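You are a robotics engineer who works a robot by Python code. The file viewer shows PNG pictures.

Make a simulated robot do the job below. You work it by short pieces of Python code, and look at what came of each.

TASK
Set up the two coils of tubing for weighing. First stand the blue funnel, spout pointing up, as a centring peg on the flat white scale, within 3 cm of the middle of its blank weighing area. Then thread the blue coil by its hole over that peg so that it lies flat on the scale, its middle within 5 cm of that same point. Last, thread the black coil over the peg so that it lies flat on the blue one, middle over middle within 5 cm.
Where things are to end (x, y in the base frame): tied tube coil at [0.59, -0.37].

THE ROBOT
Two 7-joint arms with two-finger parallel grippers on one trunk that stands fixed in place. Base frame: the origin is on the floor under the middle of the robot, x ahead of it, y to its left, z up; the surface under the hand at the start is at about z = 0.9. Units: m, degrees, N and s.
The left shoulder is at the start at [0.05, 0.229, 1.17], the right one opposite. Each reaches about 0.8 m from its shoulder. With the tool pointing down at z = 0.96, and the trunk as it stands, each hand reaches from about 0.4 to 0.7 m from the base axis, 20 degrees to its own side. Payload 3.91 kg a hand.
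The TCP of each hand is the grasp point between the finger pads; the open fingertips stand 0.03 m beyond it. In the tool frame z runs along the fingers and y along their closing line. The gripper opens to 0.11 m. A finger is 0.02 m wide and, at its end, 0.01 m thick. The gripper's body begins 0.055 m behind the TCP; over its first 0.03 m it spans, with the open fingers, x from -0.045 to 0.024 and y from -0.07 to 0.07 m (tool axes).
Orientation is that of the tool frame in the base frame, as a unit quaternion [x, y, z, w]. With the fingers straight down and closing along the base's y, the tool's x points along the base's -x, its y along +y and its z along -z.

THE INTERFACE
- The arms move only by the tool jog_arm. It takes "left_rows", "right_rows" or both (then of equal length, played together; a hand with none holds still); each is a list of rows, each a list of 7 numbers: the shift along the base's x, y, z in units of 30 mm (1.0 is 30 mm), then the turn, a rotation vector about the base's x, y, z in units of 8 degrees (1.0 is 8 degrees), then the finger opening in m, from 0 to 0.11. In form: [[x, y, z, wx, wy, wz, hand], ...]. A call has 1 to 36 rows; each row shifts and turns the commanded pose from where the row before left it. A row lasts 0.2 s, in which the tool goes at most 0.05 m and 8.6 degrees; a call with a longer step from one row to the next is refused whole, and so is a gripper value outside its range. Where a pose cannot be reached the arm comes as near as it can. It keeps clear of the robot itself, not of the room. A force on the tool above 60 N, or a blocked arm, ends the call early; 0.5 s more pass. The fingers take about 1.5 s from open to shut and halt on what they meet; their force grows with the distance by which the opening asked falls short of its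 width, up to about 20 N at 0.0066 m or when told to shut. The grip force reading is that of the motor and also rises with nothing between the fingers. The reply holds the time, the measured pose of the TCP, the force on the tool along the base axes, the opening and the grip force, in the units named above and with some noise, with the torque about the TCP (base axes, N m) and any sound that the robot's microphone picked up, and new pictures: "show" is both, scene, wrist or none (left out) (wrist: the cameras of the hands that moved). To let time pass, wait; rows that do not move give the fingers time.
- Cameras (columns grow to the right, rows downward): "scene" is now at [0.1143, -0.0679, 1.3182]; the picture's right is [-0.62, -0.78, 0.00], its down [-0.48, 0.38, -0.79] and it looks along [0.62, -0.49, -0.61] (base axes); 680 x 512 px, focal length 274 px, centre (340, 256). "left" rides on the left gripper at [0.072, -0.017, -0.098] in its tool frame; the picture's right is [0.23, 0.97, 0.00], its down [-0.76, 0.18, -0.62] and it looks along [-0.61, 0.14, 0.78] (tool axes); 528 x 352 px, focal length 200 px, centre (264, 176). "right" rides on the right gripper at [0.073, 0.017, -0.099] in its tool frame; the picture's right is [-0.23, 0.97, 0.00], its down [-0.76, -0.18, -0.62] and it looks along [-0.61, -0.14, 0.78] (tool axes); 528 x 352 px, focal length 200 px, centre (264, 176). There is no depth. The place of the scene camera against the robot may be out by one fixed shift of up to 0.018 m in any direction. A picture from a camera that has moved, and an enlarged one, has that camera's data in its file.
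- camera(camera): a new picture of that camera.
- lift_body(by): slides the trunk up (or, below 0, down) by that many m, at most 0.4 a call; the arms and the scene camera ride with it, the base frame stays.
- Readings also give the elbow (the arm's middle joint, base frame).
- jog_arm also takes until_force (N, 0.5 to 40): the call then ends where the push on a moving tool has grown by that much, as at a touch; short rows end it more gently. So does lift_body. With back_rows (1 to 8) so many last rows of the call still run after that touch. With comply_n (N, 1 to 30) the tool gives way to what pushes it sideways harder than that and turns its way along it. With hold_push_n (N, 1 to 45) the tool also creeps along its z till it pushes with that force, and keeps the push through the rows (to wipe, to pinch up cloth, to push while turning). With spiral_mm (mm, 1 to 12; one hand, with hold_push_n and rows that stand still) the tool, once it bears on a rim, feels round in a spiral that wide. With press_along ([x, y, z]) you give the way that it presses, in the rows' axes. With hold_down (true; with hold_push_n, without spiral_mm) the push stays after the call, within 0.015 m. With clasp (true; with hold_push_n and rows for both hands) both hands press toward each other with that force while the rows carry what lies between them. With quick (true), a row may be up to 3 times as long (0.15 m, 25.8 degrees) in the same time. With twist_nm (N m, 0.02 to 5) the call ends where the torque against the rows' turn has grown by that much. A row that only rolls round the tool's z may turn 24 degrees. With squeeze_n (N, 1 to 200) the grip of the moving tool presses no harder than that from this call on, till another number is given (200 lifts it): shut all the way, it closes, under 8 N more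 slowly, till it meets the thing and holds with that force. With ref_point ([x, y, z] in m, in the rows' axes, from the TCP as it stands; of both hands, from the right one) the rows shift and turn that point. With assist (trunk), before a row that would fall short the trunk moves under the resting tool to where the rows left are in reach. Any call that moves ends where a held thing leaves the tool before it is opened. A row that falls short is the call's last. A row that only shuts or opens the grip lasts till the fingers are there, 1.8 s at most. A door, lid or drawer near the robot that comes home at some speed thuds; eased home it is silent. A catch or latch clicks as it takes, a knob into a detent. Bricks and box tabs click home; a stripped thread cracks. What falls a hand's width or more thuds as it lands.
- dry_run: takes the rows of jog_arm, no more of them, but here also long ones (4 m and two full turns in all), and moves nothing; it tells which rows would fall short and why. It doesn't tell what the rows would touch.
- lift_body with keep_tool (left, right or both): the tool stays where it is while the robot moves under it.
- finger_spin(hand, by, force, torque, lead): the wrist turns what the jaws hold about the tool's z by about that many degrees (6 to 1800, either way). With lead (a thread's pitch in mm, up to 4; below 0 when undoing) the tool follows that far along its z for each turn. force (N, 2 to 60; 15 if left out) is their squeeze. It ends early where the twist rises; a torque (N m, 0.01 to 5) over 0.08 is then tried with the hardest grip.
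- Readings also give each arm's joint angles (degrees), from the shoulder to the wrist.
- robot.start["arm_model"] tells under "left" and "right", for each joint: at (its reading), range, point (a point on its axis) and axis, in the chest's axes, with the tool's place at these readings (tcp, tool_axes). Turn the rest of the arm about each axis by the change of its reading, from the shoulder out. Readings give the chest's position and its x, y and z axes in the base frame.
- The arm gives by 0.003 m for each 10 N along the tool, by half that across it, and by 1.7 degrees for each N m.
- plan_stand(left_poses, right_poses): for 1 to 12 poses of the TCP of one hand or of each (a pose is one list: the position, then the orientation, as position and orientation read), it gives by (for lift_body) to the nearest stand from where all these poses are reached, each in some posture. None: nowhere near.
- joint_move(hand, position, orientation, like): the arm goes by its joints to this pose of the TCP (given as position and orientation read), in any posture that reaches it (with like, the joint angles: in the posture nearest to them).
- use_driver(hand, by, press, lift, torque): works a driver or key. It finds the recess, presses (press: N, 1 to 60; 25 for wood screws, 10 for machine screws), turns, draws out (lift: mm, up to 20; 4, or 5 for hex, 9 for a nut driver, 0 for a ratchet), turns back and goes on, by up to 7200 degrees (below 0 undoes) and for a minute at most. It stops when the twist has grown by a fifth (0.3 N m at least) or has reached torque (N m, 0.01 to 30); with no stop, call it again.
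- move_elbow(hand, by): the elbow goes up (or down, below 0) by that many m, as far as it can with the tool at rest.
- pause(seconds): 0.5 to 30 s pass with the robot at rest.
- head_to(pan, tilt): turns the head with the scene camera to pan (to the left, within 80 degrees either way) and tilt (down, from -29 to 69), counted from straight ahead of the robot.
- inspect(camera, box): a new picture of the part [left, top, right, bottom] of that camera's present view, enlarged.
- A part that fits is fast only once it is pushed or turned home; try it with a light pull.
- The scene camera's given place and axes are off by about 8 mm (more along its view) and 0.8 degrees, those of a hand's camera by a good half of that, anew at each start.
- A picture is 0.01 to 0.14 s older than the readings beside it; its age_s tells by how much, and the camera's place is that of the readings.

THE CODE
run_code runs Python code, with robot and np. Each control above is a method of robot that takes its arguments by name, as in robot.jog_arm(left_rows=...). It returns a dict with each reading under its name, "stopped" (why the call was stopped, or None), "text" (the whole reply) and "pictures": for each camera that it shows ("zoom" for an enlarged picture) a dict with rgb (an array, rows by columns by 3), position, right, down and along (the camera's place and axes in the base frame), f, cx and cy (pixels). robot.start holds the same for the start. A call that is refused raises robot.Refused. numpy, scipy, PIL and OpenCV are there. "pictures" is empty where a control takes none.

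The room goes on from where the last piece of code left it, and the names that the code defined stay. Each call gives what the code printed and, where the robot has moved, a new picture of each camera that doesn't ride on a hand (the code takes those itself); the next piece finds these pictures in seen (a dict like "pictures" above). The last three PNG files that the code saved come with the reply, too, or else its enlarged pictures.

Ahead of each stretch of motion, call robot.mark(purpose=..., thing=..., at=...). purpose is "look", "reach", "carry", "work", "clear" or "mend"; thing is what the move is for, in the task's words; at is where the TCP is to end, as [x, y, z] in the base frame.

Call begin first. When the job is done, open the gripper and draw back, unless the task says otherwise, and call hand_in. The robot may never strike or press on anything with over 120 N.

Request:
begin()

```text
The code runs in /workdir/runs/start0.
time_s: 0.0
left_position: [0.349, -0.0469, 1.2035]
left_orientation: [0.0, 1.0, 0.001, 0.0]
left_force: [0.1, 0.3, -0.3]
left_ft_torque: [-0.01, -0.01, 0.03]
left_finger_gap: 0.11
left_grasp_force: 0.1
left_joint angles: [112.4, 4.9, -73.2, 88.7, -66.9, 107.8, -89.2]
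left_elbow: [0.3388, 0.2358, 1.2954]
right_position: [0.3225, -0.3463, 1.1756]
right_orientation: [0.0, 1.0, 0.0, 0.0]
right_force: [0.2, 0.0, -0.2]
right_ft_torque: [-0.01, 0.0, 0.02]
right_finger_gap: 0.1099
right_grasp_force: 0.1
right_joint angles: [1.0, 118.6, 22.0, 116.5, -54.2, 95.5, -146.3]
right_elbow: [0.0662, -0.4974, 1.3242]
trunk travel left (down, up): [-0.39, 0.113]
chest position: [0.0013, 0.0001, 1.1701]
chest axes: [[1.0, 0.0, 0.0], [0.0, 1.0, 0.0], [0.0, 0.0, 1.0]]
head pan, tilt: [-38.6, 37.9]
at 0 s; pictures: scene
```

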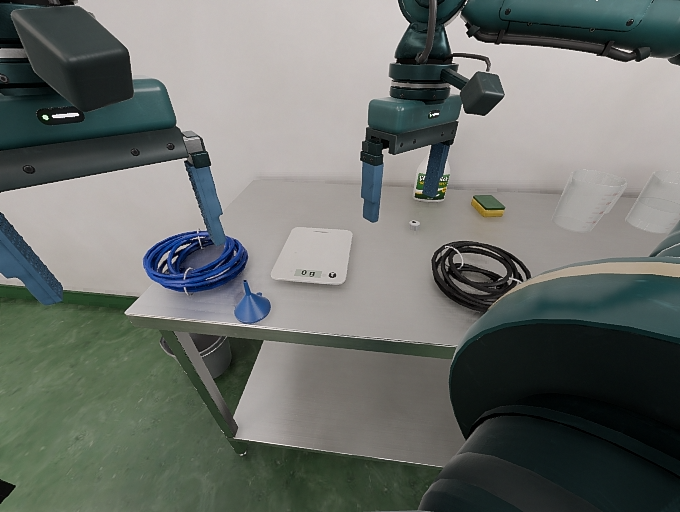

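```python
from PIL import Image
import cv2
print(robot.start.keys())
S=robot.start['pictures']['scene']
print({k:v for k,v in S.items() if k!='rgb'})
print(robot.start['arm_model'])
z1=robot.inspect(camera='scene',box=[130,210,300,338])
z2=robot.inspect(camera='scene',box=[250,205,380,303])
z3=robot.inspect(camera='scene',box=[410,220,560,333])
for z in (z1,z2,z3): print({k:v for k,v in z['pictures']['zoom'].items() if k!='rgb'}, z['pictures']['zoom']['rgb'].shape)
```

```text
dict_keys(['stopped', 'text', 'time_s', 'left_position', 'left_orientation', 'left_force', 'left_ft_torque', 'left_finger_gap', 'left_grasp_force', 'left_joint angles', 'left_elbow', 'right_position', 'right_orientation', 'right_force', 'right_ft_torque', 'right_finger_gap', 'right_grasp_force', 'right_joint angles', 'right_elbow', 'trunk travel left (down, up)', 'chest position', 'chest axes', 'head pan, tilt', 'pictures', 'arm_model'])
{'position': array([ 0.1143, -0.0679,  1.3182]), 'right': array([-0.6243, -0.7812,  0.    ]), 'down': array([-0.4798,  0.3834, -0.7892]), 'along': array([ 0.6165, -0.4926, -0.6142]), 'f': 274.2, 'cx': 340.0, 'cy': 256.0, 'age_s': 0.037}
{'left': {'at': [112.44, 4.88, -73.25, 88.66, -66.92, 107.83, -89.2], 'range': [[-66.0, 170.0], [-23.0, 147.0], [-147.0, 147.0], [2.0, 144.0], [-164.0, 164.0], [-115.0, 115.0], [-172.0, 172.0]], 'point': [[0.05, 0.1646, 0.0], [0.05, 0.229, 0.0], [0.1356, 0.2369, 0.0354], [0.3348, 0.2363, 0.1238], [0.352, 0.1471, 0.1607], [0.3493, -0.0471, 0.2232], [0.3493, -0.0471, 0.1682]], 'axis': [[0.0, -1.0, 0.0], [-0.3816, 0.0, 0.9243], [-0.921, -0.0851, -0.3803], [0.3881, -0.2872, -0.8757], [0.0132, 0.9519, -0.3063], [0.9999, -0.0138, 0.0], [0.0, 0.0, 1.0]], 'slides': [False, False, False, False, False, False, False], 'tcp': [0.3493, -0.0471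, 0.0332], 'tool_axes': [[-1.0, -0.0001, 0.0], [-0.0001, 1.0, 0.0], [0.0, 0.0, -1.0]]}, 'right': {'at': [0.96, 118.62, 22.04, 116.47, -54.19, 95.47, -146.31], 'range': [[-66.0, 170.0], [-23.0, 147.0], [-147.0, 147.0], [2.0, 144.0], [-164.0, 164.0], [-115.0, 115.0], [-172.0, 172.0]], 'point': [[0.05, -0.1646, 0.0], [0.05, -0.229, 0.0], [0.0492, -0.3106, 0.0445], [0.0659, -0.4975, 0.1554], [0.1535, -0.4586, 0.1762], [0.3225, -0.346, 0.1956], [0.3225, -0.346, 0.1406]], 'axis': [[0.0, -1.0, 0.0], [-0.9999, 0.0, -0.0168], [-0.0081, -0.8778, 0.479], [-0.3889, 0.4441, 0.8072], [0.8282, 0.5522, 0.0952], [-0.5547, 0.832, 0.0], [0.0, -0.0001, -1.0]], 'slides': [False, False, False, False, False, False, False], 'tcp': [0.3225, -0.346, 0.0056], 'tool_axes': [[-1.0, -0.0001, 0.0], [-0.0001, 1.0, -0.0001], [0.0, -0.0001, -1.0]]}}
{'position': array([ 0.1143, -0.0679,  1.3182]), 'right': array([-0.6243, -0.7812,  0.    ]), 'down': array([-0.4798,  0.3834, -0.7892]), 'along': array([ 0.6165, -0.4926, -0.6142]), 'f': 1097.0, 'cx': 840.0, 'cy': 184.0, 'age_s': 0.037} (512, 680, 3)
{'position': array([ 0.1143, -0.0679,  1.3182]), 'right': array([-0.6243, -0.7812,  0.    ]), 'down': array([-0.4798,  0.3834, -0.7892]), 'along': array([ 0.6165, -0.4926, -0.6142]), 'f': 1432.8, 'cx': 470.6, 'cy': 266.4, 'age_s': 0.037} (512, 680, 3)
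{'position': array([ 0.1143, -0.0679,  1.3182]), 'right': array([-0.6243, -0.7812,  0.    ]), 'down': array([-0.4798,  0.3834, -0.7892]), 'along': array([ 0.6165, -0.4926, -0.6142]), 'f': 1242.6, 'cx': -317.0, 'cy': 163.1, 'age_s': 0.037} (512, 680, 3)
at 0 s; pictures: 002_zoom.png, 003_zoom.png, 004_zoom.png
```

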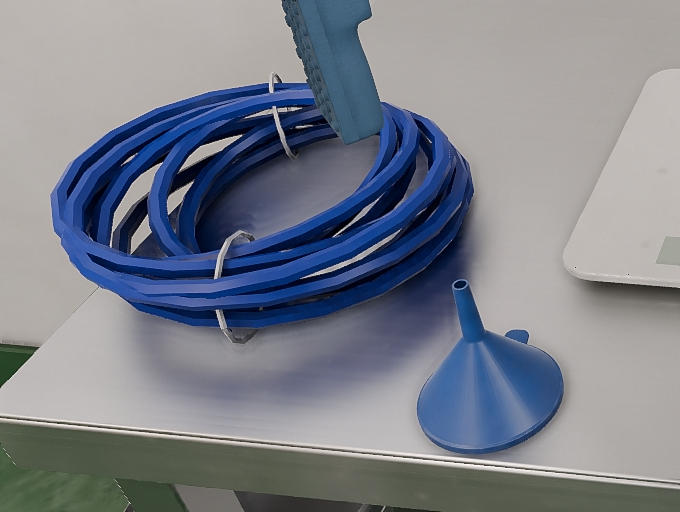

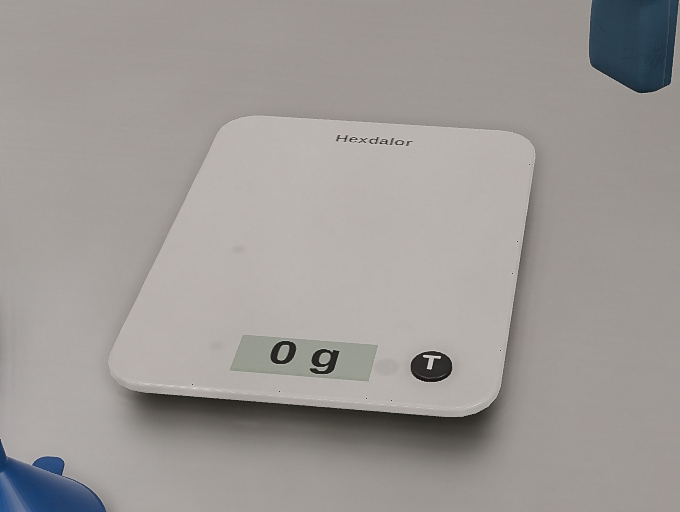

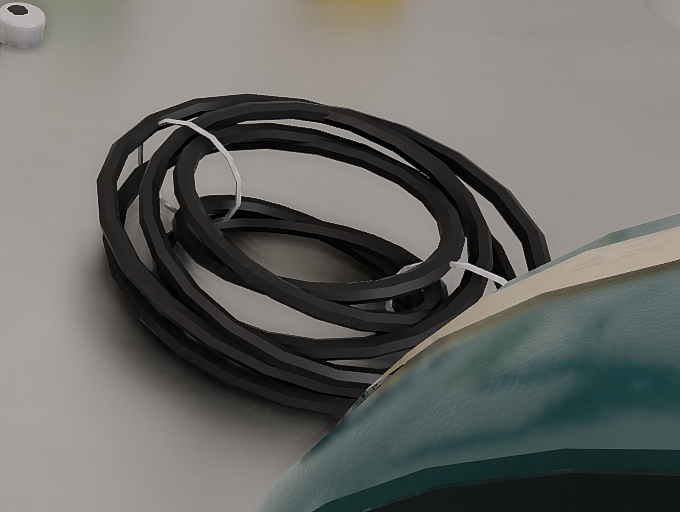

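```python
def save(p,name,scale=1):
    im=Image.fromarray(p['rgb'].astype('uint8'))
    if scale!=1: im=im.resize((im.width*scale,im.height*scale),Image.LANCZOS)
    im.save(name)
def ray(p,u,v):
    d=np.array(p['along'])+np.array(p['right'])*(u-p['cx'])/p['f']+np.array(p['down'])*(v-p['cy'])/p['f']
    return np.array(p['position']),d/np.linalg.norm(d)
def onz(p,u,v,z):
    o,d=ray(p,u,v); return o+d*(z-o[2])/d[2]
def proj(p,X):
    X=np.asarray(X,float)-p['position']; w=X@p['along']
    return np.stack([p['cx']+p['f']*(X@p['right'])/w,p['cy']+p['f']*(X@p['down'])/w],-1)
def tri(*obs):
    A=np.zeros((3,3));b=np.zeros(3)
    rs=[ray(*o) for o in obs]
    for o,d in rs:
        M=np.eye(3)-np.outer(d,d);A+=M;b+=M@o
    X=np.linalg.solve(A,b)
    return X,[round(float(np.linalg.norm(np.cross(X-o,d))),4) for o,d in rs]
np.set_printoptions(precision=4,suppress=True)
L0=robot.camera(camera='left')['pictures']['left']
R0=robot.camera(camera='right')['pictures']['right']
save(L0,'L0.png',2);save(R0,'R0.png',2)
for p in (L0,R0): print({k:v for k,v in p.items() if k!='rgb'})
Z1,Z2,Z3=[z['pictures']['zoom'] for z in (z1,z2,z3)]
print('funnel',onz(Z1,490,398,0.9))
for uv in [(228,114),(540,130),(495,418),(100,385)]: print(onz(Z2,*uv,0.92))
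print('blue',onz(Z1,265,200,0.93),'black',onz(Z3,320,240,0.93))
for uv in [(124,313),(255,177),(450,347)]: print(onz(S,*uv,0.9))
```

```text
{'position': array([ 0.2768, -0.0649,  1.302 ]), 'right': array([-0.2284,  0.9735,  0.0006]), 'down': array([0.761 , 0.1782, 0.6238]), 'along': array([ 0.6072,  0.1429, -0.7816]), 'f': 199.6, 'cx': 264.0, 'cy': 176.0, 'age_s': 0.036}
{'position': array([ 0.2492, -0.3273,  1.2749]), 'right': array([ 0.2274,  0.9739, -0.0006]), 'down': array([ 0.7611, -0.1773,  0.6239]), 'along': array([ 0.6075, -0.1422, -0.7815]), 'f': 199.6, 'cx': 264.0, 'cy': 176.0, 'age_s': 0.021}
funnel [ 0.5074 -0.1597  0.9   ]
[ 0.695  -0.3691  0.92  ]
[ 0.5811 -0.4867  0.92  ]
[ 0.4311 -0.3335  0.92  ]
[ 0.5469 -0.2196  0.92  ]
blue [ 0.6955 -0.116   0.93  ] black [ 0.2705 -0.5769  0.93  ]
[0.6562 0.0409 0.9   ]
[ 1.1395 -0.4581  0.9   ]
[ 0.213  -0.3919  0.9   ]
at 0 s; pictures: L0.png, R0.png
```

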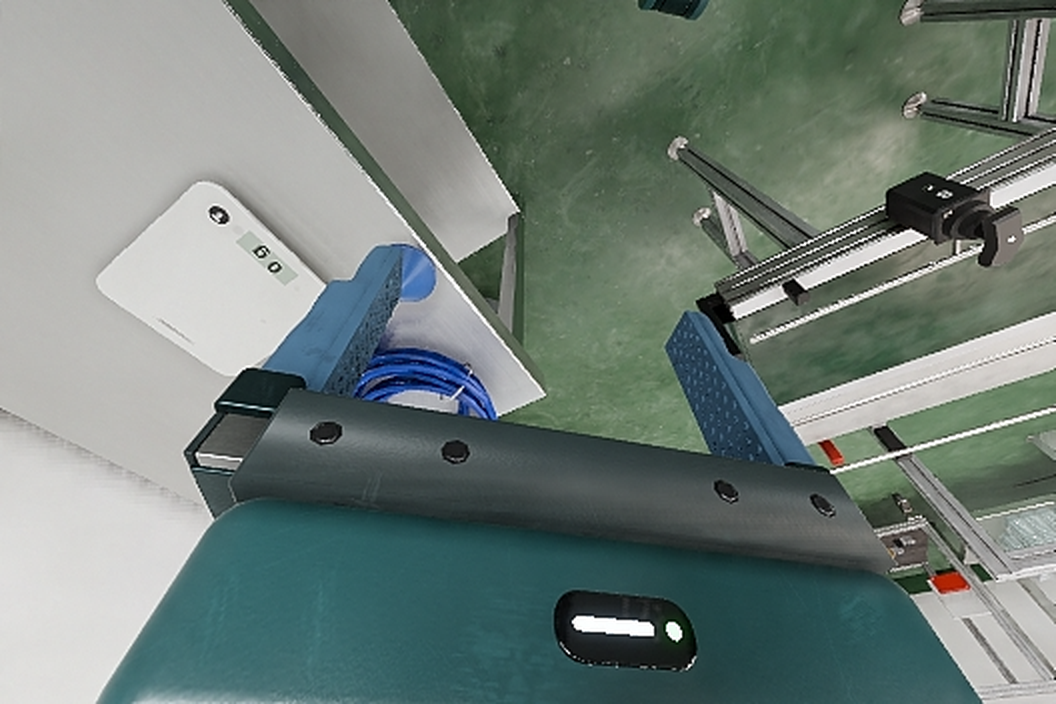

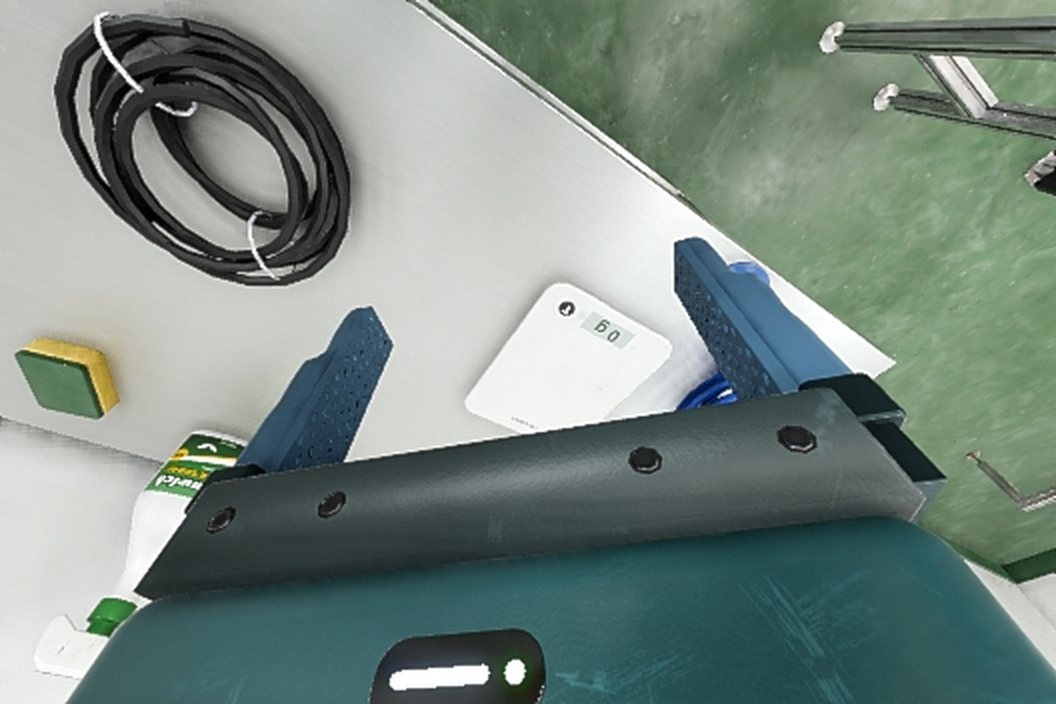

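```python
ZL=robot.inspect(camera='left',box=[40,80,280,240])['pictures']['zoom']
ZR=robot.inspect(camera='right',box=[10,0,220,150])['pictures']['zoom']
ZR2=robot.inspect(camera='right',box=[220,110,460,230])['pictures']['zoom']
for p in (ZL,ZR,ZR2): print(p['rgb'].shape,p['f'],p['cx'],p['cy'])
```

```text
(352, 528, 3) 439.1 492.8 211.2
(352, 528, 3) 468.4 613.7 413.0
(352, 528, 3) 439.1 96.8 189.2
at 0 s; pictures: 007_zoom.png, 008_zoom.png, 009_zoom.png
```

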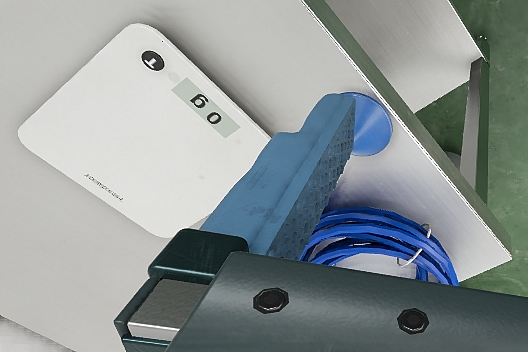

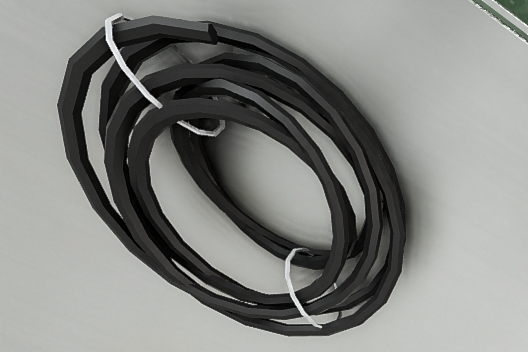

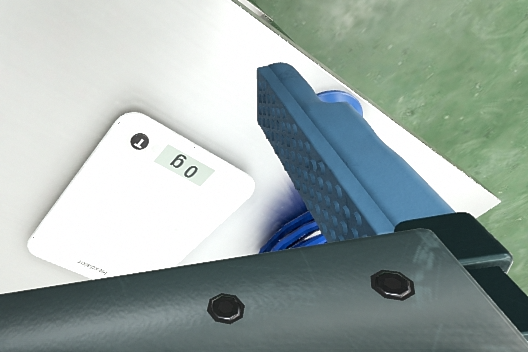

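```python
print('T',tri((Z2,431.5,364.5),(ZL,152,61),(ZR2,139.5,142)))
print('T LR',tri((ZL,152,61),(ZR2,139.5,142)))
print('T SR',tri((Z2,431.5,364.5),(ZR2,139.5,142)))
print('T SL',tri((Z2,431.5,364.5),(ZL,152,61)))
print('disp', tri((Z2,242,335),(ZL,226,138.5),(ZR2,201,186)), tri((Z2,378,345),(ZL,171,90),(ZR2,155,161)))
print('disp', tri((Z2,230,371),(ZL,240,127),(ZR2,215,171)), tri((Z2,369,381),(ZL,186,77),(ZR2,168,144)))
print('logo',tri((Z2,373,141),(ZL,104,187)))
print('corner',tri((S,124,313),(ZL,512,256),(ZR2,501,202)),tri((ZL,512,256),(ZR2,501,202)))
print('black tie near end', tri((Z3,161,122),(ZR,321,326)))
print('black tie far end', tri((Z3,451,264),(ZR,161,106)))
print('blue tie', tri((Z1,220,265),(ZL,414,258)),tri((Z1,250,238),(ZL,399,261)))
```

```text
T (array([ 0.4885, -0.3404,  0.9019]), [0.0043, 0.0039, 0.0014])
T LR (array([ 0.4916, -0.3397,  0.8969]), [0.0014, 0.0014])
T SR (array([ 0.4833, -0.34  ,  0.9097]), [0.0014, 0.0014])
T SL (array([ 0.492 , -0.3446,  0.8957]), [0.0039, 0.0039])
disp (array([ 0.5572, -0.2855,  0.9028]), [0.0052, 0.0045, 0.002]) (array([ 0.5137, -0.329 ,  0.9028]), [0.0049, 0.0041, 0.002])
disp (array([ 0.5403, -0.2695,  0.9027]), [0.0048, 0.0041, 0.0022]) (array([ 0.4973, -0.313 ,  0.9018]), [0.0045, 0.004, 0.0015])
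logo (array([ 0.6743, -0.444 ,  0.881 ]), [0.0024, 0.0024])
corner (array([0.6649, 0.0466, 0.8931]), [0.0039, 0.0056, 0.0027]) (array([0.6727, 0.0534, 0.8853]), [0.0031, 0.0031])
black tie near end (array([ 0.3761, -0.6071,  0.9249]), [0.0006, 0.0006])
black tie far end (array([ 0.2198, -0.5978,  0.9395]), [0.0024, 0.0024])
blue tie (array([ 0.6613, -0.0764,  0.9246]), [0.0048, 0.0048]) (array([ 0.6607, -0.0938,  0.9341]), [0.0057, 0.0057])
at 0 s; pictures: none, as the robot has not moved
```

```python
ZF=robot.inspect(camera='scene',box=[205,265,300,336])['pictures']['zoom']
ZG=robot.inspect(camera='scene',box=[345,135,475,233])['pictures']['zoom']
ZH=robot.inspect(camera='scene',box=[0,140,250,328])['pictures']['zoom']
def draw(p,pts,name,col=(255,0,0),lines=[],scale=1):
    im=p['rgb'].astype('uint8').copy()
    if scale!=1: im=cv2.resize(im,None,fx=scale,fy=scale,interpolation=cv2.INTER_CUBIC)
    for X in pts:
        u,v=proj(p,X)*scale; cv2.circle(im,(int(round(u)),int(round(v))),2,col,-1)
    for l in lines:
        uv=(proj(p,np.array(l))*scale).round().astype(np.int32); cv2.polylines(im,[uv],False,(255,255,0),1,cv2.LINE_AA)
    Image.fromarray(im).save(name)
def tips(P): return [np.array(P)+[a,s*b,-0.03] for a in(-.01,.01) for b in (.055,.065) for s in(-1,1)]
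draw(ZG,tips(robot.start['right_position']),'g.png');draw(ZH,tips(robot.start['left_position']),'h.png');save(ZF,'f.png')
```

```text
at 0 s; pictures: g.png, h.png, f.png
```

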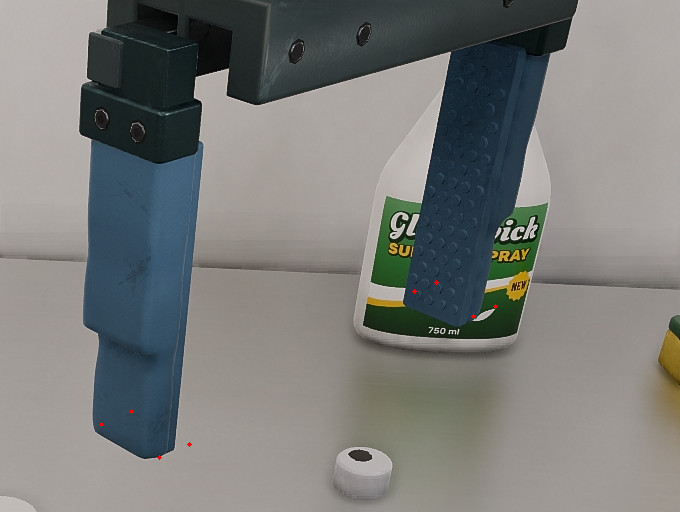

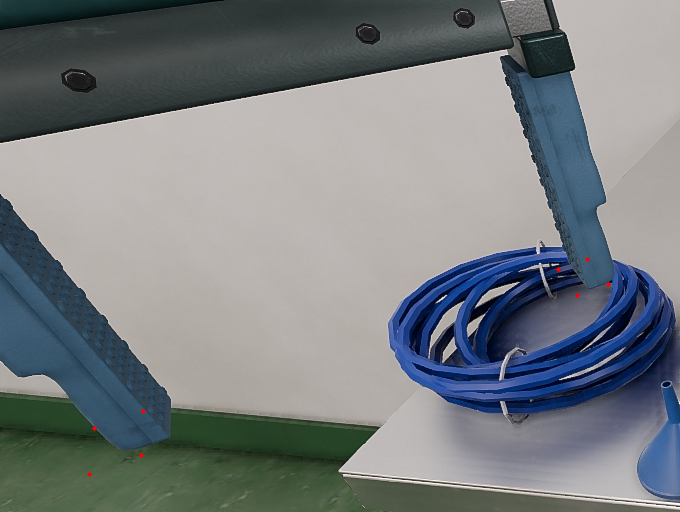

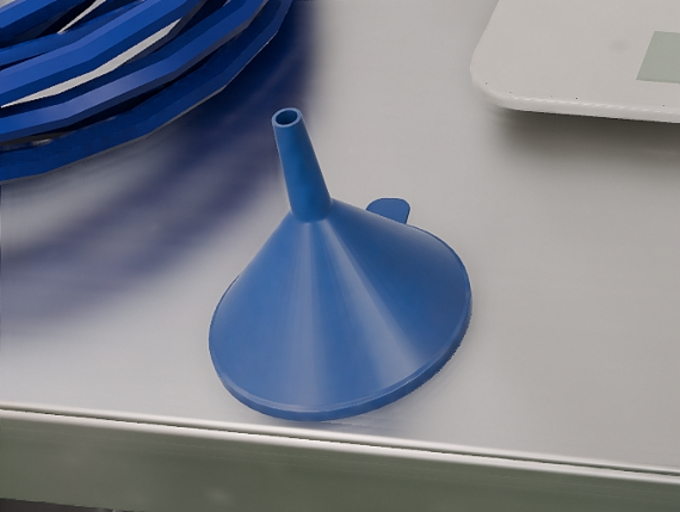

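```python
from scipy.optimize import least_squares
from scipy.spatial.transform import Rotation as Rot
R_down=Rot.from_quat([0,1,0,0]).as_matrix()
def tag(p,cam,Rt=None):
    p['cam']=cam; p['Rt']=np.eye(3) if cam=='scene' else (R_down if Rt is None else Rt); return p
for p in (S,Z1,Z2,Z3,ZF,ZG,ZH): tag(p,'scene')
for p in (L0,ZL): tag(p,'left')
for p in (R0,ZR,ZR2): tag(p,'right')
CI={'scene':0,'left':1,'right':2}
def cor(p,c=None):
    c=CAL if c is None else c
    d=c[CI[p['cam']]]; Rt=p['Rt']; q=dict(p)
    M=Rot.from_rotvec(Rt@d[3:]).as_matrix()
    q['position']=p['position']+Rt@d[:3]
    for k in('right','down','along'): q[k]=M@p[k]
    return q
PR=np.array(robot.start['right_position']);PL=np.array(robot.start['left_position'])
def T(P,a,b): return P+[a,b,-.03]
known=[(ZG,94,431,T(PR,.01,.065),4),(ZG,148,460,T(PR,-.01,.065),4),(ZG,175,449,T(PR,-.01,.055),4),(ZG,403,305,T(PR,.01,-.055),4),(ZG,461,327,T(PR,-.01,-.055),4),
(ZH,170,398,T(PL,.01,.055),4),(ZH,169,438,T(PL,-.01,.055),4),(ZH,120,454,T(PL,-.01,.065),4),(ZH,586,289,T(PL,-.01,-.055),3),(ZH,615,280,T(PL,-.01,-.065),3),
(R0,675/2,241/2,T(PR,-.01,.055),1.5),(R0,673/2,290/2,T(PR,.01,.055),1.5),(R0,372/2,306/2,T(PR,-.01,-.055),1.5),(R0,393/2,346/2,T(PR,.01,-.055),1.5),
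(L0,686/2,311/2,T(PL,-.01,.055),1.5),(L0,665/2,348/2,T(PL,.01,.055),1.5),(L0,404/2,247/2,T(PL,-.01,-.055),1.5),(L0,401/2,294/2,T(PL,.01,-.055),1.5)]
tracks={'T':[(Z2,431.5,364.5),(ZL,152,61),(ZR2,139.5,142)],
'd1':[(Z2,242,335),(ZL,226,138.5),(ZR2,201,186)],'d2':[(Z2,378,345),(ZL,171,90),(ZR2,155,161)],
'd3':[(Z2,230,371),(ZL,240,127),(ZR2,215,171)],'d4':[(Z2,369,381),(ZL,186,77),(ZR2,168,144)],
'logo':[(Z2,373,141),(ZL,104,187)],'corner':[(ZH,339,471),(ZL,512,256),(ZR2,501,202)],
'bt1':[(Z3,161,122),(ZR,321,326)],'bt2':[(Z3,451,264),(ZR,161,106)]}
def ba():
    names=list(tracks); X0=np.array([tri(*tracks[n])[0] for n in names])
    def res(x):
        c=x[:18].reshape(3,6);X=x[18:].reshape(-1,3);r=[]
        r+=list(c[0,:3]/.01)+list(c[0,3:]/np.radians(.7))
        for i in(1,2): r+=list(c[i,:3]/.004)+list(c[i,3:]/np.radians(.45))
        for p,u,v,P,s in known: r+=list((proj(cor(p,c),P)-[u,v])/s)
        for n,P in zip(names,X):
            for p,u,v in tracks[n]: r+=list((proj(cor(p,c),P)-[u,v])/(4 if n[0]=='b' else 1.2))
        zs=[X[names.index(n)][2] for n in('d1','d2','d3','d4','logo')]
        r+=list((np.array(zs)-np.mean(zs))/.0005)
        return np.array(r)
    s=least_squares(res,np.r_[np.zeros(18),X0.ravel()])
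    print('cost',s.cost,len(s.fun),np.abs(s.fun).max())
    return s.x[:18].reshape(3,6),dict(zip(names,s.x[18:].reshape(-1,3)))
CAL,PT=ba();print(CAL[:,:3],np.degrees(CAL[:,3:]))
for k in PT: print(k,PT[k])
```

```text
cost 10.450012806144562 107 1.8275717418492736
[[-0.0086  0.004   0.0024]
 [ 0.0059 -0.0073 -0.0051]
 [ 0.0001  0.0009  0.0013]] [[-0.5285 -0.3166  0.3617]
 [ 0.0444 -0.0504 -0.0203]
 [ 0.0173  0.2785 -0.0258]]
T [ 0.4782 -0.3383  0.9152]
d1 [ 0.5466 -0.2854  0.9138]
d2 [ 0.504  -0.3283  0.914 ]
d3 [ 0.5296 -0.2694  0.9137]
d4 [ 0.4874 -0.3121  0.9138]
logo [ 0.6414 -0.4231  0.9139]
corner [0.6644 0.0465 0.8915]
bt1 [ 0.366  -0.5892  0.9449]
bt2 [ 0.2174 -0.5897  0.9503]
at 0 s; pictures: none, as the robot has not moved
```

```python
zt=0.895
def fitc(P):
    P=np.array(P);A=np.c_[2*P[:,:2],np.ones(len(P))];s=np.linalg.lstsq(A,(P[:,:2]**2).sum(1),rcond=None)[0]
    r=np.sqrt(s[2]+s[0]**2+s[1]**2);return s[:2],r,np.linalg.norm(P[:,:2]-s[:2],axis=1)-r
rim=[(213,370),(235,400),(270,417),(310,421),(360,414),(410,392),(450,355),(471,305)]
c,r,e=fitc([onz(cor(ZF),*uv,zt) for uv in rim]);print(c,r,e)
for nm,uv in (('top',(287,117)),('neck',(311,211))):
    o,d=ray(cor(ZF),*uv);t=((c-o[:2])@d[:2])/(d[:2]@d[:2]);X=o+t*d;print(nm,X,'m/px',(X-o)@ZF['along']/ZF['f'])
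# scale edges
def line(a,b): return np.cross([*a,1],[*b,1])
E=[line((255,115),(505,130)),line((535,160),(500,385)),line((450,413),(140,387)),line((112,350),(218,132))]
C=[]
for i in range(4):
    x=np.cross(E[i],E[(i+1)%4]);C.append(onz(cor(Z2),*(x[:2]/x[2]),0.914))
C=np.array(C);print(C,C.mean(0),np.linalg.norm(C-np.roll(C,1,0),axis=1))
far=(C[0]+C[3])/2;near=(C[1]+C[2])/2;ax=(far-near)/np.linalg.norm(far-near);print('axis',ax,(PT['d1']-near)@ax,(PT['logo']-near)@ax,(far-near)@ax)
print('blank mid',near+ax*((PT['d1']-near)@ax+(far-near)@ax)/2)
def circ(c,r,z): 
    t=np.linspace(0,2*np.pi,60);return np.c_[c[0]+r*np.cos(t),c[1]+r*np.sin(t),np.full(60,z)]
cb=[0.695,-0.115];ck=[0.28,-0.575]
draw(cor(Z1),[],'a.png',lines=[circ(cb,.105,.925),circ(cb,.06,.945)])
draw(cor(Z3),[],'b.png',lines=[circ(ck,.105,.925),circ(ck,.06,.945)])
draw(cor(ZR),[],'c.png',lines=[circ(ck,.105,.925),circ(ck,.06,.945)],scale=2)
```

```text
[ 0.5116 -0.1598] 0.03602555957891278 [-0.0001  0.0001  0.0001 -0.0002  0.      0.0001 -0.0002  0.0001]
top [ 0.5115 -0.1603  0.9728] m/px 0.00026046499397911486
neck [ 0.5116 -0.1598  0.9386] m/px 0.00027108090132245714
[[ 0.5939 -0.4977  0.914 ]
 [ 0.4372 -0.3402  0.914 ]
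 [ 0.557  -0.2203  0.914 ]
 [ 0.7129 -0.3761  0.914 ]] [ 0.5752 -0.3586  0.914 ] [0.1701 0.2222 0.1695 0.2204]
axis [ 0.7062 -0.7081 -0.    ] 0.03857828461203416 0.20304497545831848 0.2212663147854562
blank mid [ 0.5889 -0.3722  0.914 ]
at 0 s; pictures: a.png, b.png, c.png
```

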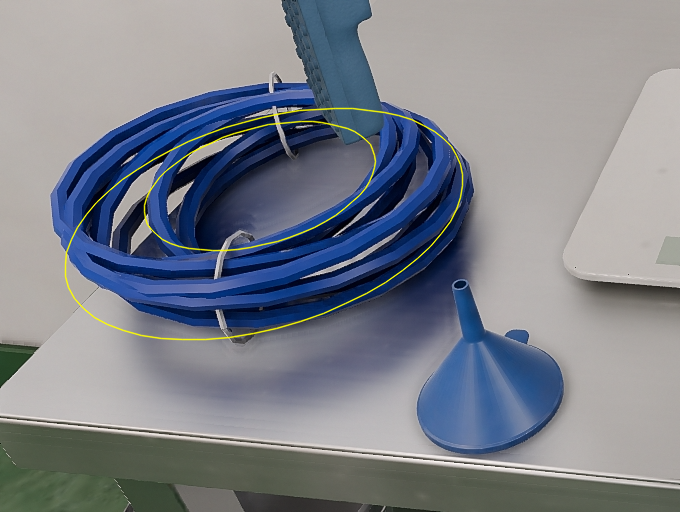

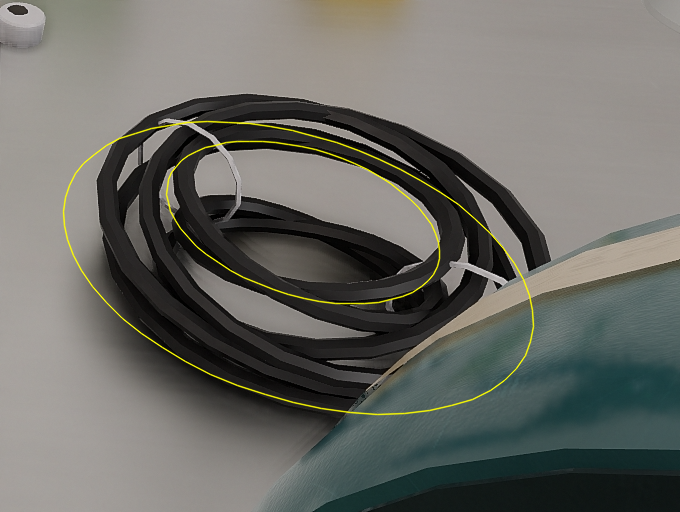

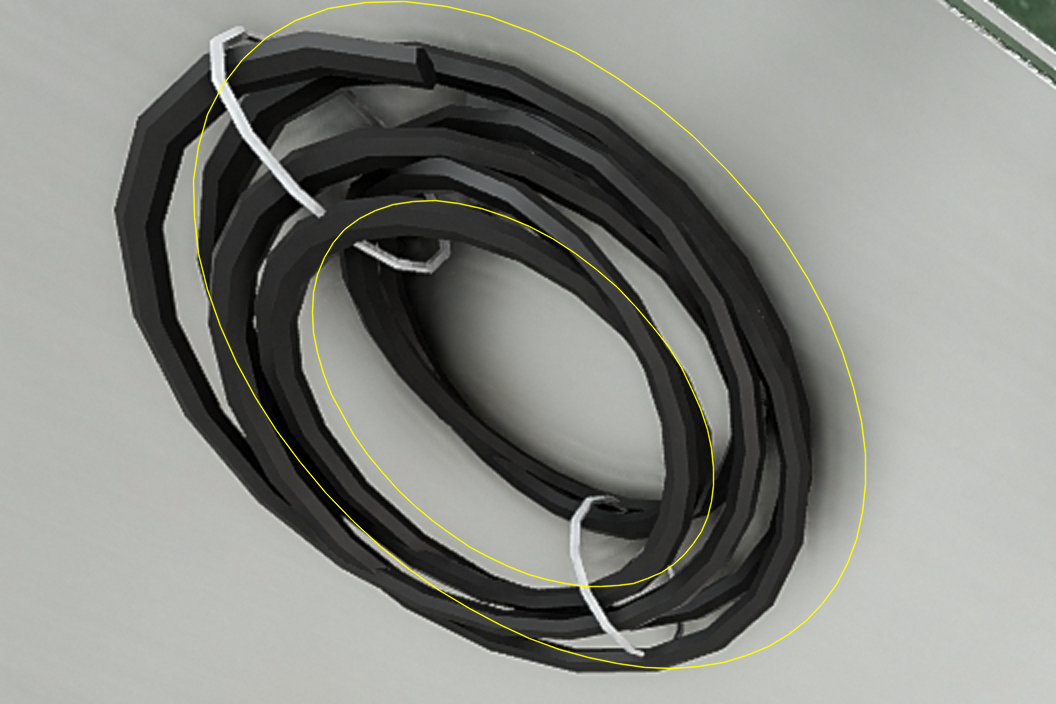

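```python
from scipy.interpolate import PchipInterpolator
def Ryaw(y): return Rot.from_euler('z',y,degrees=True)*Rot.from_quat([0,1,0,0])
cmd={'p':PR.copy(),'R':Ryaw(0),'g':0.11}
def rounded(P,rad):
    P=[np.array(p,float) for p in P];out=[P[0]]
    for a,b,c in zip(P,P[1:],P[2:]):
        la,lc=np.linalg.norm(a-b),np.linalg.norm(c-b)
        ra,rc=min(rad,la/2),min(rad,lc/2)
        A=b+(a-b)/la*ra;Cc=b+(c-b)/lc*rc
        out+=[(1-t)**2*A+2*t*(1-t)*b+t*t*Cc for t in np.linspace(0,1,12)]
    out.append(P[-1]);return np.array(out)
def mkrows(wps,R=None,g=None,v=0.035,rad=0.05,st=None,rspan=(0,1),gspan=(0,1),nmin=3):
    st=st or cmd
    R=st['R'] if R is None else R; g=st['g'] if g is None else g
    P=rounded([st['p']]+list(wps),rad);s=np.r_[0,np.cumsum(np.linalg.norm(np.diff(P,axis=0),axis=1))]
    rv=np.degrees((R*st['R'].inv()).as_rotvec())
    for n in range(nmin,37):
        t=(np.arange(n)+.5)/n; w=np.minimum(1,np.minimum(t,1-t)/0.3);w=np.sin(w*np.pi/2);f=np.r_[0,np.cumsum(w)/w.sum()]
        Q=np.stack([np.interp(f*s[-1],s,P[:,i]) for i in range(3)],1)
        fr=np.clip((f-rspan[0])/(rspan[1]-rspan[0]),0,1);fg=np.clip((f-gspan[0])/(gspan[1]-gspan[0]),0,1)
        if np.linalg.norm(np.diff(Q,axis=0),axis=1).max()<=v and np.diff(fr).max()*np.linalg.norm(rv)<=7.5: break
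    rows=[[*((Q[i+1]-Q[i])/.03),*(rv*(fr[i+1]-fr[i])/8),st['g']+(g-st['g'])*fg[i+1]] for i in range(n)]
    return [[float(x) for x in r] for r in rows],{'p':Q[-1],'R':R,'g':g}
def rep(r):
    print({k:r[k] for k in r if k.startswith('right') or k in('stopped','time_s','chest position') or 'sound' in k})
def go(wps,R=None,g=None,show='wrist',kw={},**k):
    global cmd
    rows,st=mkrows(wps,R,g,**k)
    r=robot.jog_arm(right_rows=rows,show=show,**kw);cmd=st
    if r['stopped']: cmd={'p':np.array(r['right_position']),'R':Rot.from_quat(r['right_orientation']),'g':st['g']}
    rep(r);return r
def wp(r,p=None):
    return tag(p or r['pictures']['right'],'right',Rot.from_quat(r['right_orientation']).as_matrix())
seq=[([.5116,-.16,1.03],-45),([.5116,-.16,.975],-45),([.5116,-.16,1.04],-45),([.589,-.372,1.04],-45),([.589,-.372,.994],-45),([.589,-.372,1.06],-45),([.635,-.165,1.04],-45),([.635,-.165,.935],-45),([.635,-.165,1.08],-45),([.535,-.425,1.08],-45),([.535,-.425,.955],-45),([.535,-.425,1.06],-45),([.28,-.5,1.05],0),([.28,-.5,.935],0),([.28,-.5,1.08],0),([.59,-.29,1.08],0),([.59,-.29,1.01],0)]
def dry(seq,p0,y0):
    rows=[];p=np.array(p0);y=y0
    for q,yy in seq:
        rows.append([*map(float,(np.array(q)-p)/.03),0,0,(yy-y)/8,0.06]);p=np.array(q);y=yy
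    print(robot.dry_run(right_rows=rows)['text'])
dry(seq,PR,0)
```

```text
right hand would fall short: row 1, 2, 3, 7, 8, 9, 10, 17 (row 1: joint 1, 2 at its end (1 is at the shoulder); short by 0.012 m and 2.0 degrees; another posture of the arm reaches the last pose; with assist the robot looks for a place from which the rows are in reach)
at 0 s; pictures: scene
```

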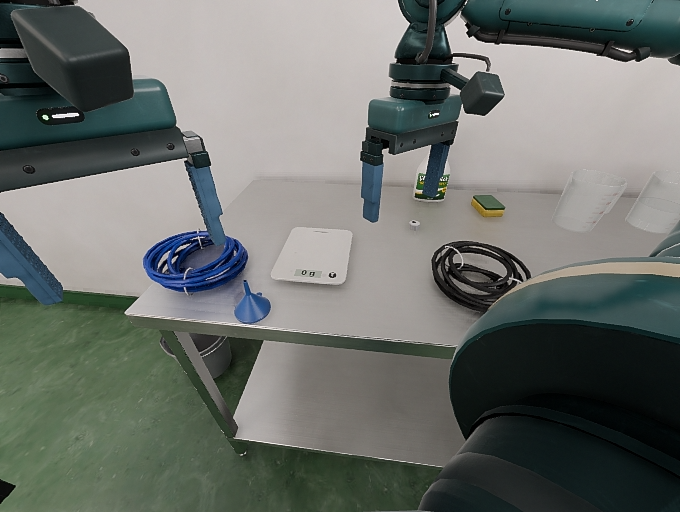

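```python
AM=robot.start['arm_model'];CH=np.array(robot.start['chest position'])
def fk(q,h='right'):
    m=AM[h];R=np.eye(3);t=np.zeros(3);pts=[]
    for qi,a,p,ax in zip(q,m['at'],m['point'],m['axis']):
        p=np.array(p);pts.append(R@p+t+CH);Ri=Rot.from_rotvec(np.array(ax)*np.radians(qi-a)).as_matrix()
        t=t+R@(p-Ri@p);R=R@Ri
    return R@np.array(m['tcp'])+t+CH,R@np.array(m['tool_axes']).T,np.array(pts)
def ik(p,Rr,q0,ez=None,h='right'):
    rg=np.array(AM[h]['range'])
    def res(q):
        P,R,pts=fk(q,h)
        r=list((P-p)*1000)+list(np.degrees((Rot.from_matrix(R)*Rr.inv()).as_rotvec())*3)+list((q-q0)*0.003)
        if ez is not None:r.append((pts[3][2]-ez)*100)
        return r
    s=least_squares(res,np.clip(q0,rg[:,0]+1,rg[:,1]-1),bounds=(rg[:,0],rg[:,1]));return s.x,np.linalg.norm(s.fun[:6])
q0=np.array(robot.start['right_joint angles'])
for ez in (1.12,1.16,1.2,1.24,1.28):
    q,e=ik(np.array([.5116,-.16,1.06]),Ryaw(-45),np.array([90,30,70,80,0,90,-90.]),ez)
    print(ez,q.round(0),round(e,2),fk(q)[2][3])
    if ez in(1.16,1.2,1.24):
      for t in np.linspace(0,1,7):
        P,R,pts=fk(q0+(q-q0)*t);print('    ',P,R[:,2].round(2),pts[3])
print(robot.plan_stand(right_poses=[[*p,*map(float,Ryaw(y).as_quat())] for p,y in seq[1:2]+seq[4:11]+seq[13:]])['text'])
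```

```text
1.12 [ 127.  -23.  147.   70.   46.   83. -157.] 49.91 [ 0.2928 -0.1178  1.3308]
1.16 [ 127.  -23.  147.   70.   46.   83. -157.] 49.9 [ 0.2926 -0.1178  1.3311]
     [ 0.3236 -0.346   1.1756] [-0. -0. -1.] [ 0.0671 -0.4975  1.3254]
     [ 0.2598 -0.3145  1.3559] [ 0.44  0.67 -0.6 ] [ 0.0496 -0.5365  1.2132]
     [ 0.0647 -0.3929  1.4265] [0.19 0.97 0.14] [ 0.1136 -0.5284  1.1163]
     [-0.0618 -0.5284  1.2734] [-0.54  0.77  0.34] [ 0.226  -0.4719  1.087 ]
     [ 0.0634 -0.589   1.038 ] [-0.93  0.34 -0.16] [ 0.3246 -0.3736  1.1409]
     [ 0.3541 -0.4677  0.9577] [-0.64  0.08 -0.76] [ 0.3523 -0.2483  1.2443]
     [ 0.5373 -0.1825  1.0631] [-0.16  0.14 -0.98] [ 0.2926 -0.1178  1.3311]
1.2 [ 127.  -23.  147.   70.   46.   83. -157.] 49.89 [ 0.2924 -0.1178  1.3314]
     [ 0.3236 -0.346   1.1756] [-0. -0. -1.] [ 0.0671 -0.4975  1.3254]
     [ 0.2597 -0.3143  1.3559] [ 0.44  0.67 -0.6 ] [ 0.0496 -0.5365  1.2132]
     [ 0.0645 -0.3926  1.4264] [0.19 0.97 0.14] [ 0.1136 -0.5284  1.1163]
     [-0.0621 -0.528   1.2733] [-0.54  0.77  0.34] [ 0.2261 -0.4719  1.0871]
     [ 0.0632 -0.5887  1.038 ] [-0.93  0.34 -0.17] [ 0.3247 -0.3736  1.1412]
     [ 0.3539 -0.4677  0.9578] [-0.64  0.08 -0.76] [ 0.3523 -0.2483  1.2446]
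     [ 0.5371 -0.1827  1.0633] [-0.16  0.14 -0.98] [ 0.2924 -0.1178  1.3314]
1.24 [ 127.  -23.  147.   70.   46.   83. -157.] 49.88 [ 0.2922 -0.1178  1.3317]
     [ 0.3236 -0.346   1.1756] [-0. -0. -1.] [ 0.0671 -0.4975  1.3254]
     [ 0.2596 -0.3142  1.3559] [ 0.44  0.67 -0.6 ] [ 0.0496 -0.5365  1.2132]
     [ 0.0643 -0.3924  1.4264] [0.19 0.97 0.14] [ 0.1136 -0.5284  1.1163]
     [-0.0623 -0.5277  1.2732] [-0.54  0.77  0.34] [ 0.2261 -0.4719  1.0872]
     [ 0.0629 -0.5884  1.0379] [-0.93  0.34 -0.17] [ 0.3247 -0.3736  1.1414]
     [ 0.3537 -0.4676  0.9579] [-0.64  0.08 -0.76] [ 0.3522 -0.2483  1.2449]
     [ 0.537  -0.1829  1.0635] [-0.15  0.14 -0.98] [ 0.2922 -0.1178  1.3317]
1.28 [ 127.  -23.  147.   71.   46.   82. -157.] 49.88 [ 0.292  -0.1178  1.332 ]
by: None
at 0 s; pictures: scene
```

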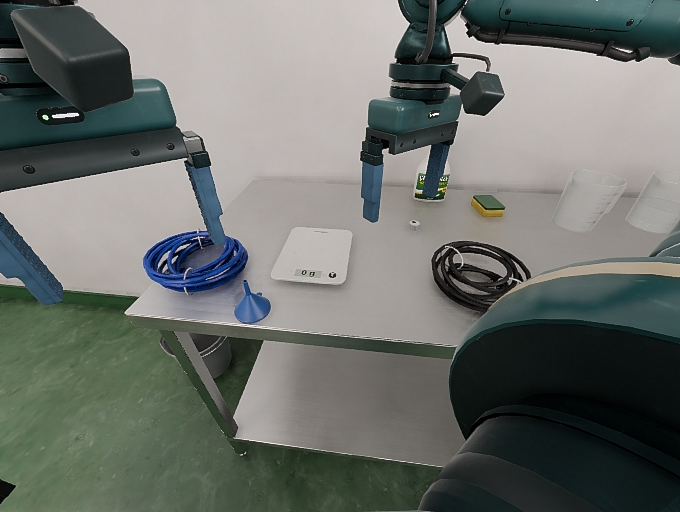

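```python
rng=np.random.default_rng(0)
rg=np.array(AM['right']['range'])
def sols(p,R,ez,n=14,h='right'):
    out=[]
    for i in range(n):
        q,e=ik(np.array(p),R,rng.uniform(rg[:,0],rg[:,1]),ez,h)
        if e<1 and not any(np.abs(q-o).max()<12 for o in out): out.append(q)
    return out
for ez in(1.1,1.17,1.25):
    print('start ez',ez)
    for q in sols(PR,Ryaw(0),ez): print('  ',q.round(0),fk(q)[2][3])
for ez in(1.1,1.17,1.25):
    print('funnel ez',ez)
    for q in sols([.5116,-.16,1.04],Ryaw(-45),ez): print('  ',q.round(0),fk(q)[2][3])
for p,y in seq: print(p,y,robot.plan_stand(right_poses=[[*p,*map(float,Ryaw(y).as_quat())]])['text'])
```

```text
start ez 1.1
start ez 1.17
start ez 1.25
   [ -30.  105.   63.  117.  117. -111.   43.] [ 0.1087 -0.5235  1.2502]
   [ 149.   75. -117.  117.  117. -111.   43.] [ 0.1089 -0.5235  1.2499]
   [ 149.   75. -117.  117.  -63.  111. -137.] [ 0.109  -0.5236  1.2498]
   [ -30.  105.   63.  117.  -63.  111. -137.] [ 0.1087 -0.5235  1.2503]
funnel ez 1.1
   [  75.   28.  -56.   87.   74. -115.   96.] [ 0.325  -0.362   1.1079]
   [  75.   28.  -56.   87. -106.  115.  -84.] [ 0.325 -0.362  1.108]
funnel ez 1.17
   [  89.   34.  -78.   87.   89. -102.   98.] [ 0.3204 -0.3841  1.17  ]
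funnel ez 1.25
   [ 108.   33. -106.   87.  106.  -85.   96.] [ 0.3096 -0.3819  1.2499]
   [ 108.   33. -106.   87.  -74.   85.  -84.] [ 0.3096 -0.3819  1.25  ]
[0.5116, -0.16, 1.03] -45 by: 0.0
[0.5116, -0.16, 0.975] -45 by: 0.0
[0.5116, -0.16, 1.04] -45 by: 0.0
[0.589, -0.372, 1.04] -45 by: 0.0
[0.589, -0.372, 0.994] -45 by: 0.0
[0.589, -0.372, 1.06] -45 by: 0.1
[0.635, -0.165, 1.04] -45 by: None
[0.635, -0.165, 0.935] -45 by: None
[0.635, -0.165, 1.08] -45 by: None
[0.535, -0.425, 1.08] -45 by: 0.1
[0.535, -0.425, 0.955] -45 by: 0.0
[0.535, -0.425, 1.06] -45 by: 0.1
[0.28, -0.5, 1.05] 0 by: 0.0
[0.28, -0.5, 0.935] 0 by: 0.0
[0.28, -0.5, 1.08] 0 by: 0.0
[0.59, -0.29, 1.08] 0 by: 0.1
[0.59, -0.29, 1.01] 0 by: 0.0
at 0 s; pictures: scene
```

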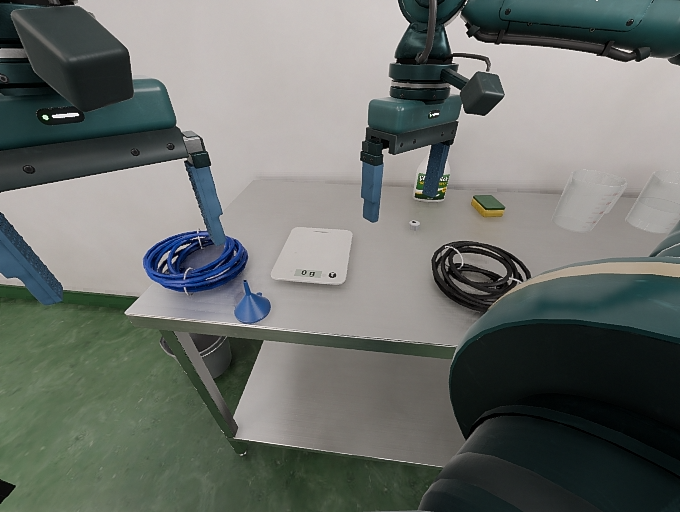

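```python
for yaw in(-45,-20):
  for ez in (1.17,1.21,1.25):
    q,e=ik(np.array([.5116,-.16,1.07]),Ryaw(yaw),np.array([100,33,-90,87,-80,90,-84.]),ez)
    print(yaw,ez,q.round(0),round(e,2))
    for t in np.linspace(0,1,7)[1:-1]:
        P,R,pts=fk(q0+(q-q0)*t);print('    ',P,R[:,2].round(2),pts[3])
for p,y in seq:
    q,e=ik(np.array(p),Ryaw(y),np.array([100,33,-90,87,-80,90,-84.]),1.2);print(p,y,q.round(0),round(e,2))
```

```text
-45 1.17 [ 89.  32. -72.  86. -93. 108. -82.] 0.0
     [ 0.3339 -0.3998  1.1491] [ 0.07  0.17 -0.98] [ 0.0494 -0.5289  1.2507]
     [ 0.3589 -0.4115  1.1028] [ 0.08  0.33 -0.94] [ 0.0706 -0.5389  1.1761]
     [ 0.4008 -0.3784  1.061 ] [ 0.03  0.42 -0.91] [ 0.1253 -0.5267  1.1215]
     [ 0.4473 -0.3118  1.0409] [-0.05  0.4  -0.91] [ 0.1986 -0.4935  1.1008]
     [ 0.4854 -0.2323  1.0454] [-0.08  0.26 -0.96] [ 0.2712 -0.4422  1.1189]
-45 1.21 [ 98.  34. -86.  86. -84.  99. -82.] 0.0
     [ 0.3339 -0.3968  1.1472] [ 0.07  0.21 -0.98] [ 0.0471 -0.5287  1.2512]
     [ 0.3611 -0.4021  1.1005] [ 0.08  0.38 -0.92] [ 0.0693 -0.5389  1.1781]
     [ 0.4045 -0.3612  1.0611] [ 0.02  0.48 -0.88] [ 0.1267 -0.5273  1.1282]
     [ 0.4493 -0.2902  1.0438] [-0.06  0.46 -0.89] [ 0.2018 -0.4954  1.1166]
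     [ 0.4842 -0.2151  1.048 ] [-0.09  0.29 -0.95] [ 0.2721 -0.4462  1.1467]
-45 1.25 [ 108.   33. -100.   86.  -75.   91.  -84.] 0.0
     [ 0.3342 -0.3934  1.1445] [ 0.07  0.24 -0.97] [ 0.0452 -0.529   1.2499]
     [ 0.3641 -0.3905  1.0971] [ 0.08  0.44 -0.89] [ 0.0698 -0.5389  1.1769]
     [ 0.409  -0.3397  1.0603] [ 0.01  0.55 -0.84] [ 0.1317 -0.5265  1.1318]
     [ 0.4509 -0.2632  1.0458] [-0.08  0.51 -0.85] [ 0.2089 -0.4936  1.1305]
     [ 0.4818 -0.194   1.049 ] [-0.11  0.32 -0.94] [ 0.2754 -0.444   1.1741]
-20 1.17 [  89.   32.  -72.   86.  -93.  108. -107.] 0.0
     [ 0.3339 -0.3998  1.1491] [ 0.07  0.17 -0.98] [ 0.0494 -0.5289  1.2507]
     [ 0.3589 -0.4116  1.1028] [ 0.08  0.33 -0.94] [ 0.0706 -0.5389  1.1761]
     [ 0.4008 -0.3784  1.061 ] [ 0.03  0.42 -0.91] [ 0.1253 -0.5267  1.1215]
     [ 0.4473 -0.3118  1.0409] [-0.05  0.4  -0.91] [ 0.1986 -0.4935  1.1008]
     [ 0.4854 -0.2323  1.0454] [-0.08  0.26 -0.96] [ 0.2712 -0.4422  1.1189]
-20 1.21 [  98.   34.  -86.   86.  -84.   99. -107.] 0.0
     [ 0.3339 -0.3968  1.1472] [ 0.07  0.21 -0.98] [ 0.0471 -0.5287  1.2512]
     [ 0.3611 -0.4021  1.1005] [ 0.08  0.38 -0.92] [ 0.0693 -0.5389  1.1781]
     [ 0.4045 -0.3612  1.0611] [ 0.02  0.48 -0.88] [ 0.1267 -0.5273  1.1282]
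     [ 0.4493 -0.2902  1.0438] [-0.06  0.46 -0.89] [ 0.2018 -0.4954  1.1166]
     [ 0.4842 -0.2151  1.048 ] [-0.09  0.29 -0.95] [ 0.2721 -0.4462  1.1467]
-20 1.25 [ 108.   33. -100.   86.  -75.   91. -109.] 0.0
     [ 0.3342 -0.3934  1.1445] [ 0.07  0.24 -0.97] [ 0.0452 -0.529   1.2499]
     [ 0.3641 -0.3905  1.0971] [ 0.08  0.44 -0.89] [ 0.0698 -0.5389  1.1769]
     [ 0.409  -0.3397  1.0603] [ 0.01  0.55 -0.84] [ 0.1317 -0.5265  1.1318]
     [ 0.4509 -0.2632  1.0458] [-0.08  0.51 -0.85] [ 0.2089 -0.4936  1.1305]
     [ 0.4818 -0.194   1.049 ] [-0.11  0.32 -0.94] [ 0.2754 -0.444   1.1741]
[0.5116, -0.16, 1.03] -45 [ 96.  34. -90.  88. -85.  93. -82.] 0.0
[0.5116, -0.16, 0.975] -45 [  97.   34. -101.   88.  -84.   83.  -82.] 0.0
[0.5116, -0.16, 1.04] -45 [ 96.  34. -88.  87. -85.  95. -82.] 0.0
[0.589, -0.372, 1.04] -45 [  97.   42.  -92.   55.  -87.   96. -122.] 0.0
[0.589, -0.372, 0.994] -45 [  98.   42. -104.   56.  -80.   86. -122.] 0.0
[0.589, -0.372, 1.06] -45 [  97.   41.  -86.   54.  -91.  100. -122.] 0.0
[0.635, -0.165, 1.04] -45 [  96.   12.  -89.   38.  -88.   96. -109.] 0.0
[0.635, -0.165, 0.935] -45 [  98.    8. -131.   39.  -53.   73. -113.] 0.0
[0.635, -0.165, 1.08] -45 [  94.    9.  -71.   34. -104.  104. -112.] 0.0
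[0.535, -0.425, 1.08] -45 [  98.   54.  -84.   67.  -91.  104. -122.] 0.0
[0.535, -0.425, 0.955] -45 [ 101.   55. -114.   70.  -79.   79. -122.] 0.0
[0.535, -0.425, 1.06] -45 [  99.   55.  -89.   68.  -88.   99. -122.] 0.0
[0.28, -0.5, 1.05] 0 [  73.  107.  -64.  115.  -81.   97. -170.] 0.0
[0.28, -0.5, 0.935] 0 [  67.  106.  -80.  116.  -90.   76. -170.] 0.0
[0.28, -0.5, 1.08] 0 [  73.  106.  -58.  113.  -79.  103. -170.] 0.0
[0.59, -0.29, 1.08] 0 [  96.   35.  -80.   59.  -93.  104. -156.] 0.0
[0.59, -0.29, 1.01] 0 [  97.   37.  -98.   62.  -83.   90. -155.] 0.0
at 0 s; pictures: none, as the robot has not moved
```

```python
robot.mark(purpose='reach',thing='blue funnel',at=[.5116,-.16,.975])
r=robot.joint_move(hand='right',position=[.5116,-.16,1.07],orientation=[float(x) for x in Ryaw(-45).as_quat()],like=[98,34,-86,86,-84,99,-82])
rep(r)
cmd={'p':np.array([.5116,-.16,1.07]),'R':Ryaw(-45),'g':0.11}
R1=wp(r,robot.camera(camera='right')['pictures']['right'])
fc=[.5116,-.1598]
draw(cor(R1),[[*fc,.9728],[*fc,.9386]],'a.png',lines=[circ(fc,.036,.895),circ([.689,-.11],.1,.93)],scale=2)
```

```text
{'stopped': None, 'time_s': 4.0, 'right_position': [0.5128, -0.1602, 1.0702], 'right_orientation': [0.383, 0.924, -0.001, -0.002], 'right_force': [0.2, 0.1, 0.1], 'right_ft_torque': [0.0, 0.0, 0.03], 'right_finger_gap': 0.1099, 'right_grasp_force': 0.0, 'right_joint angles': [97.5, 33.2, -84.3, 85.0, -84.4, 100.5, -82.4], 'right_elbow': [0.3203, -0.3808, 1.2063], 'chest position': [-0.0001, -0.0001, 1.1674]}
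at 4 s; pictures: scene, a.png
```

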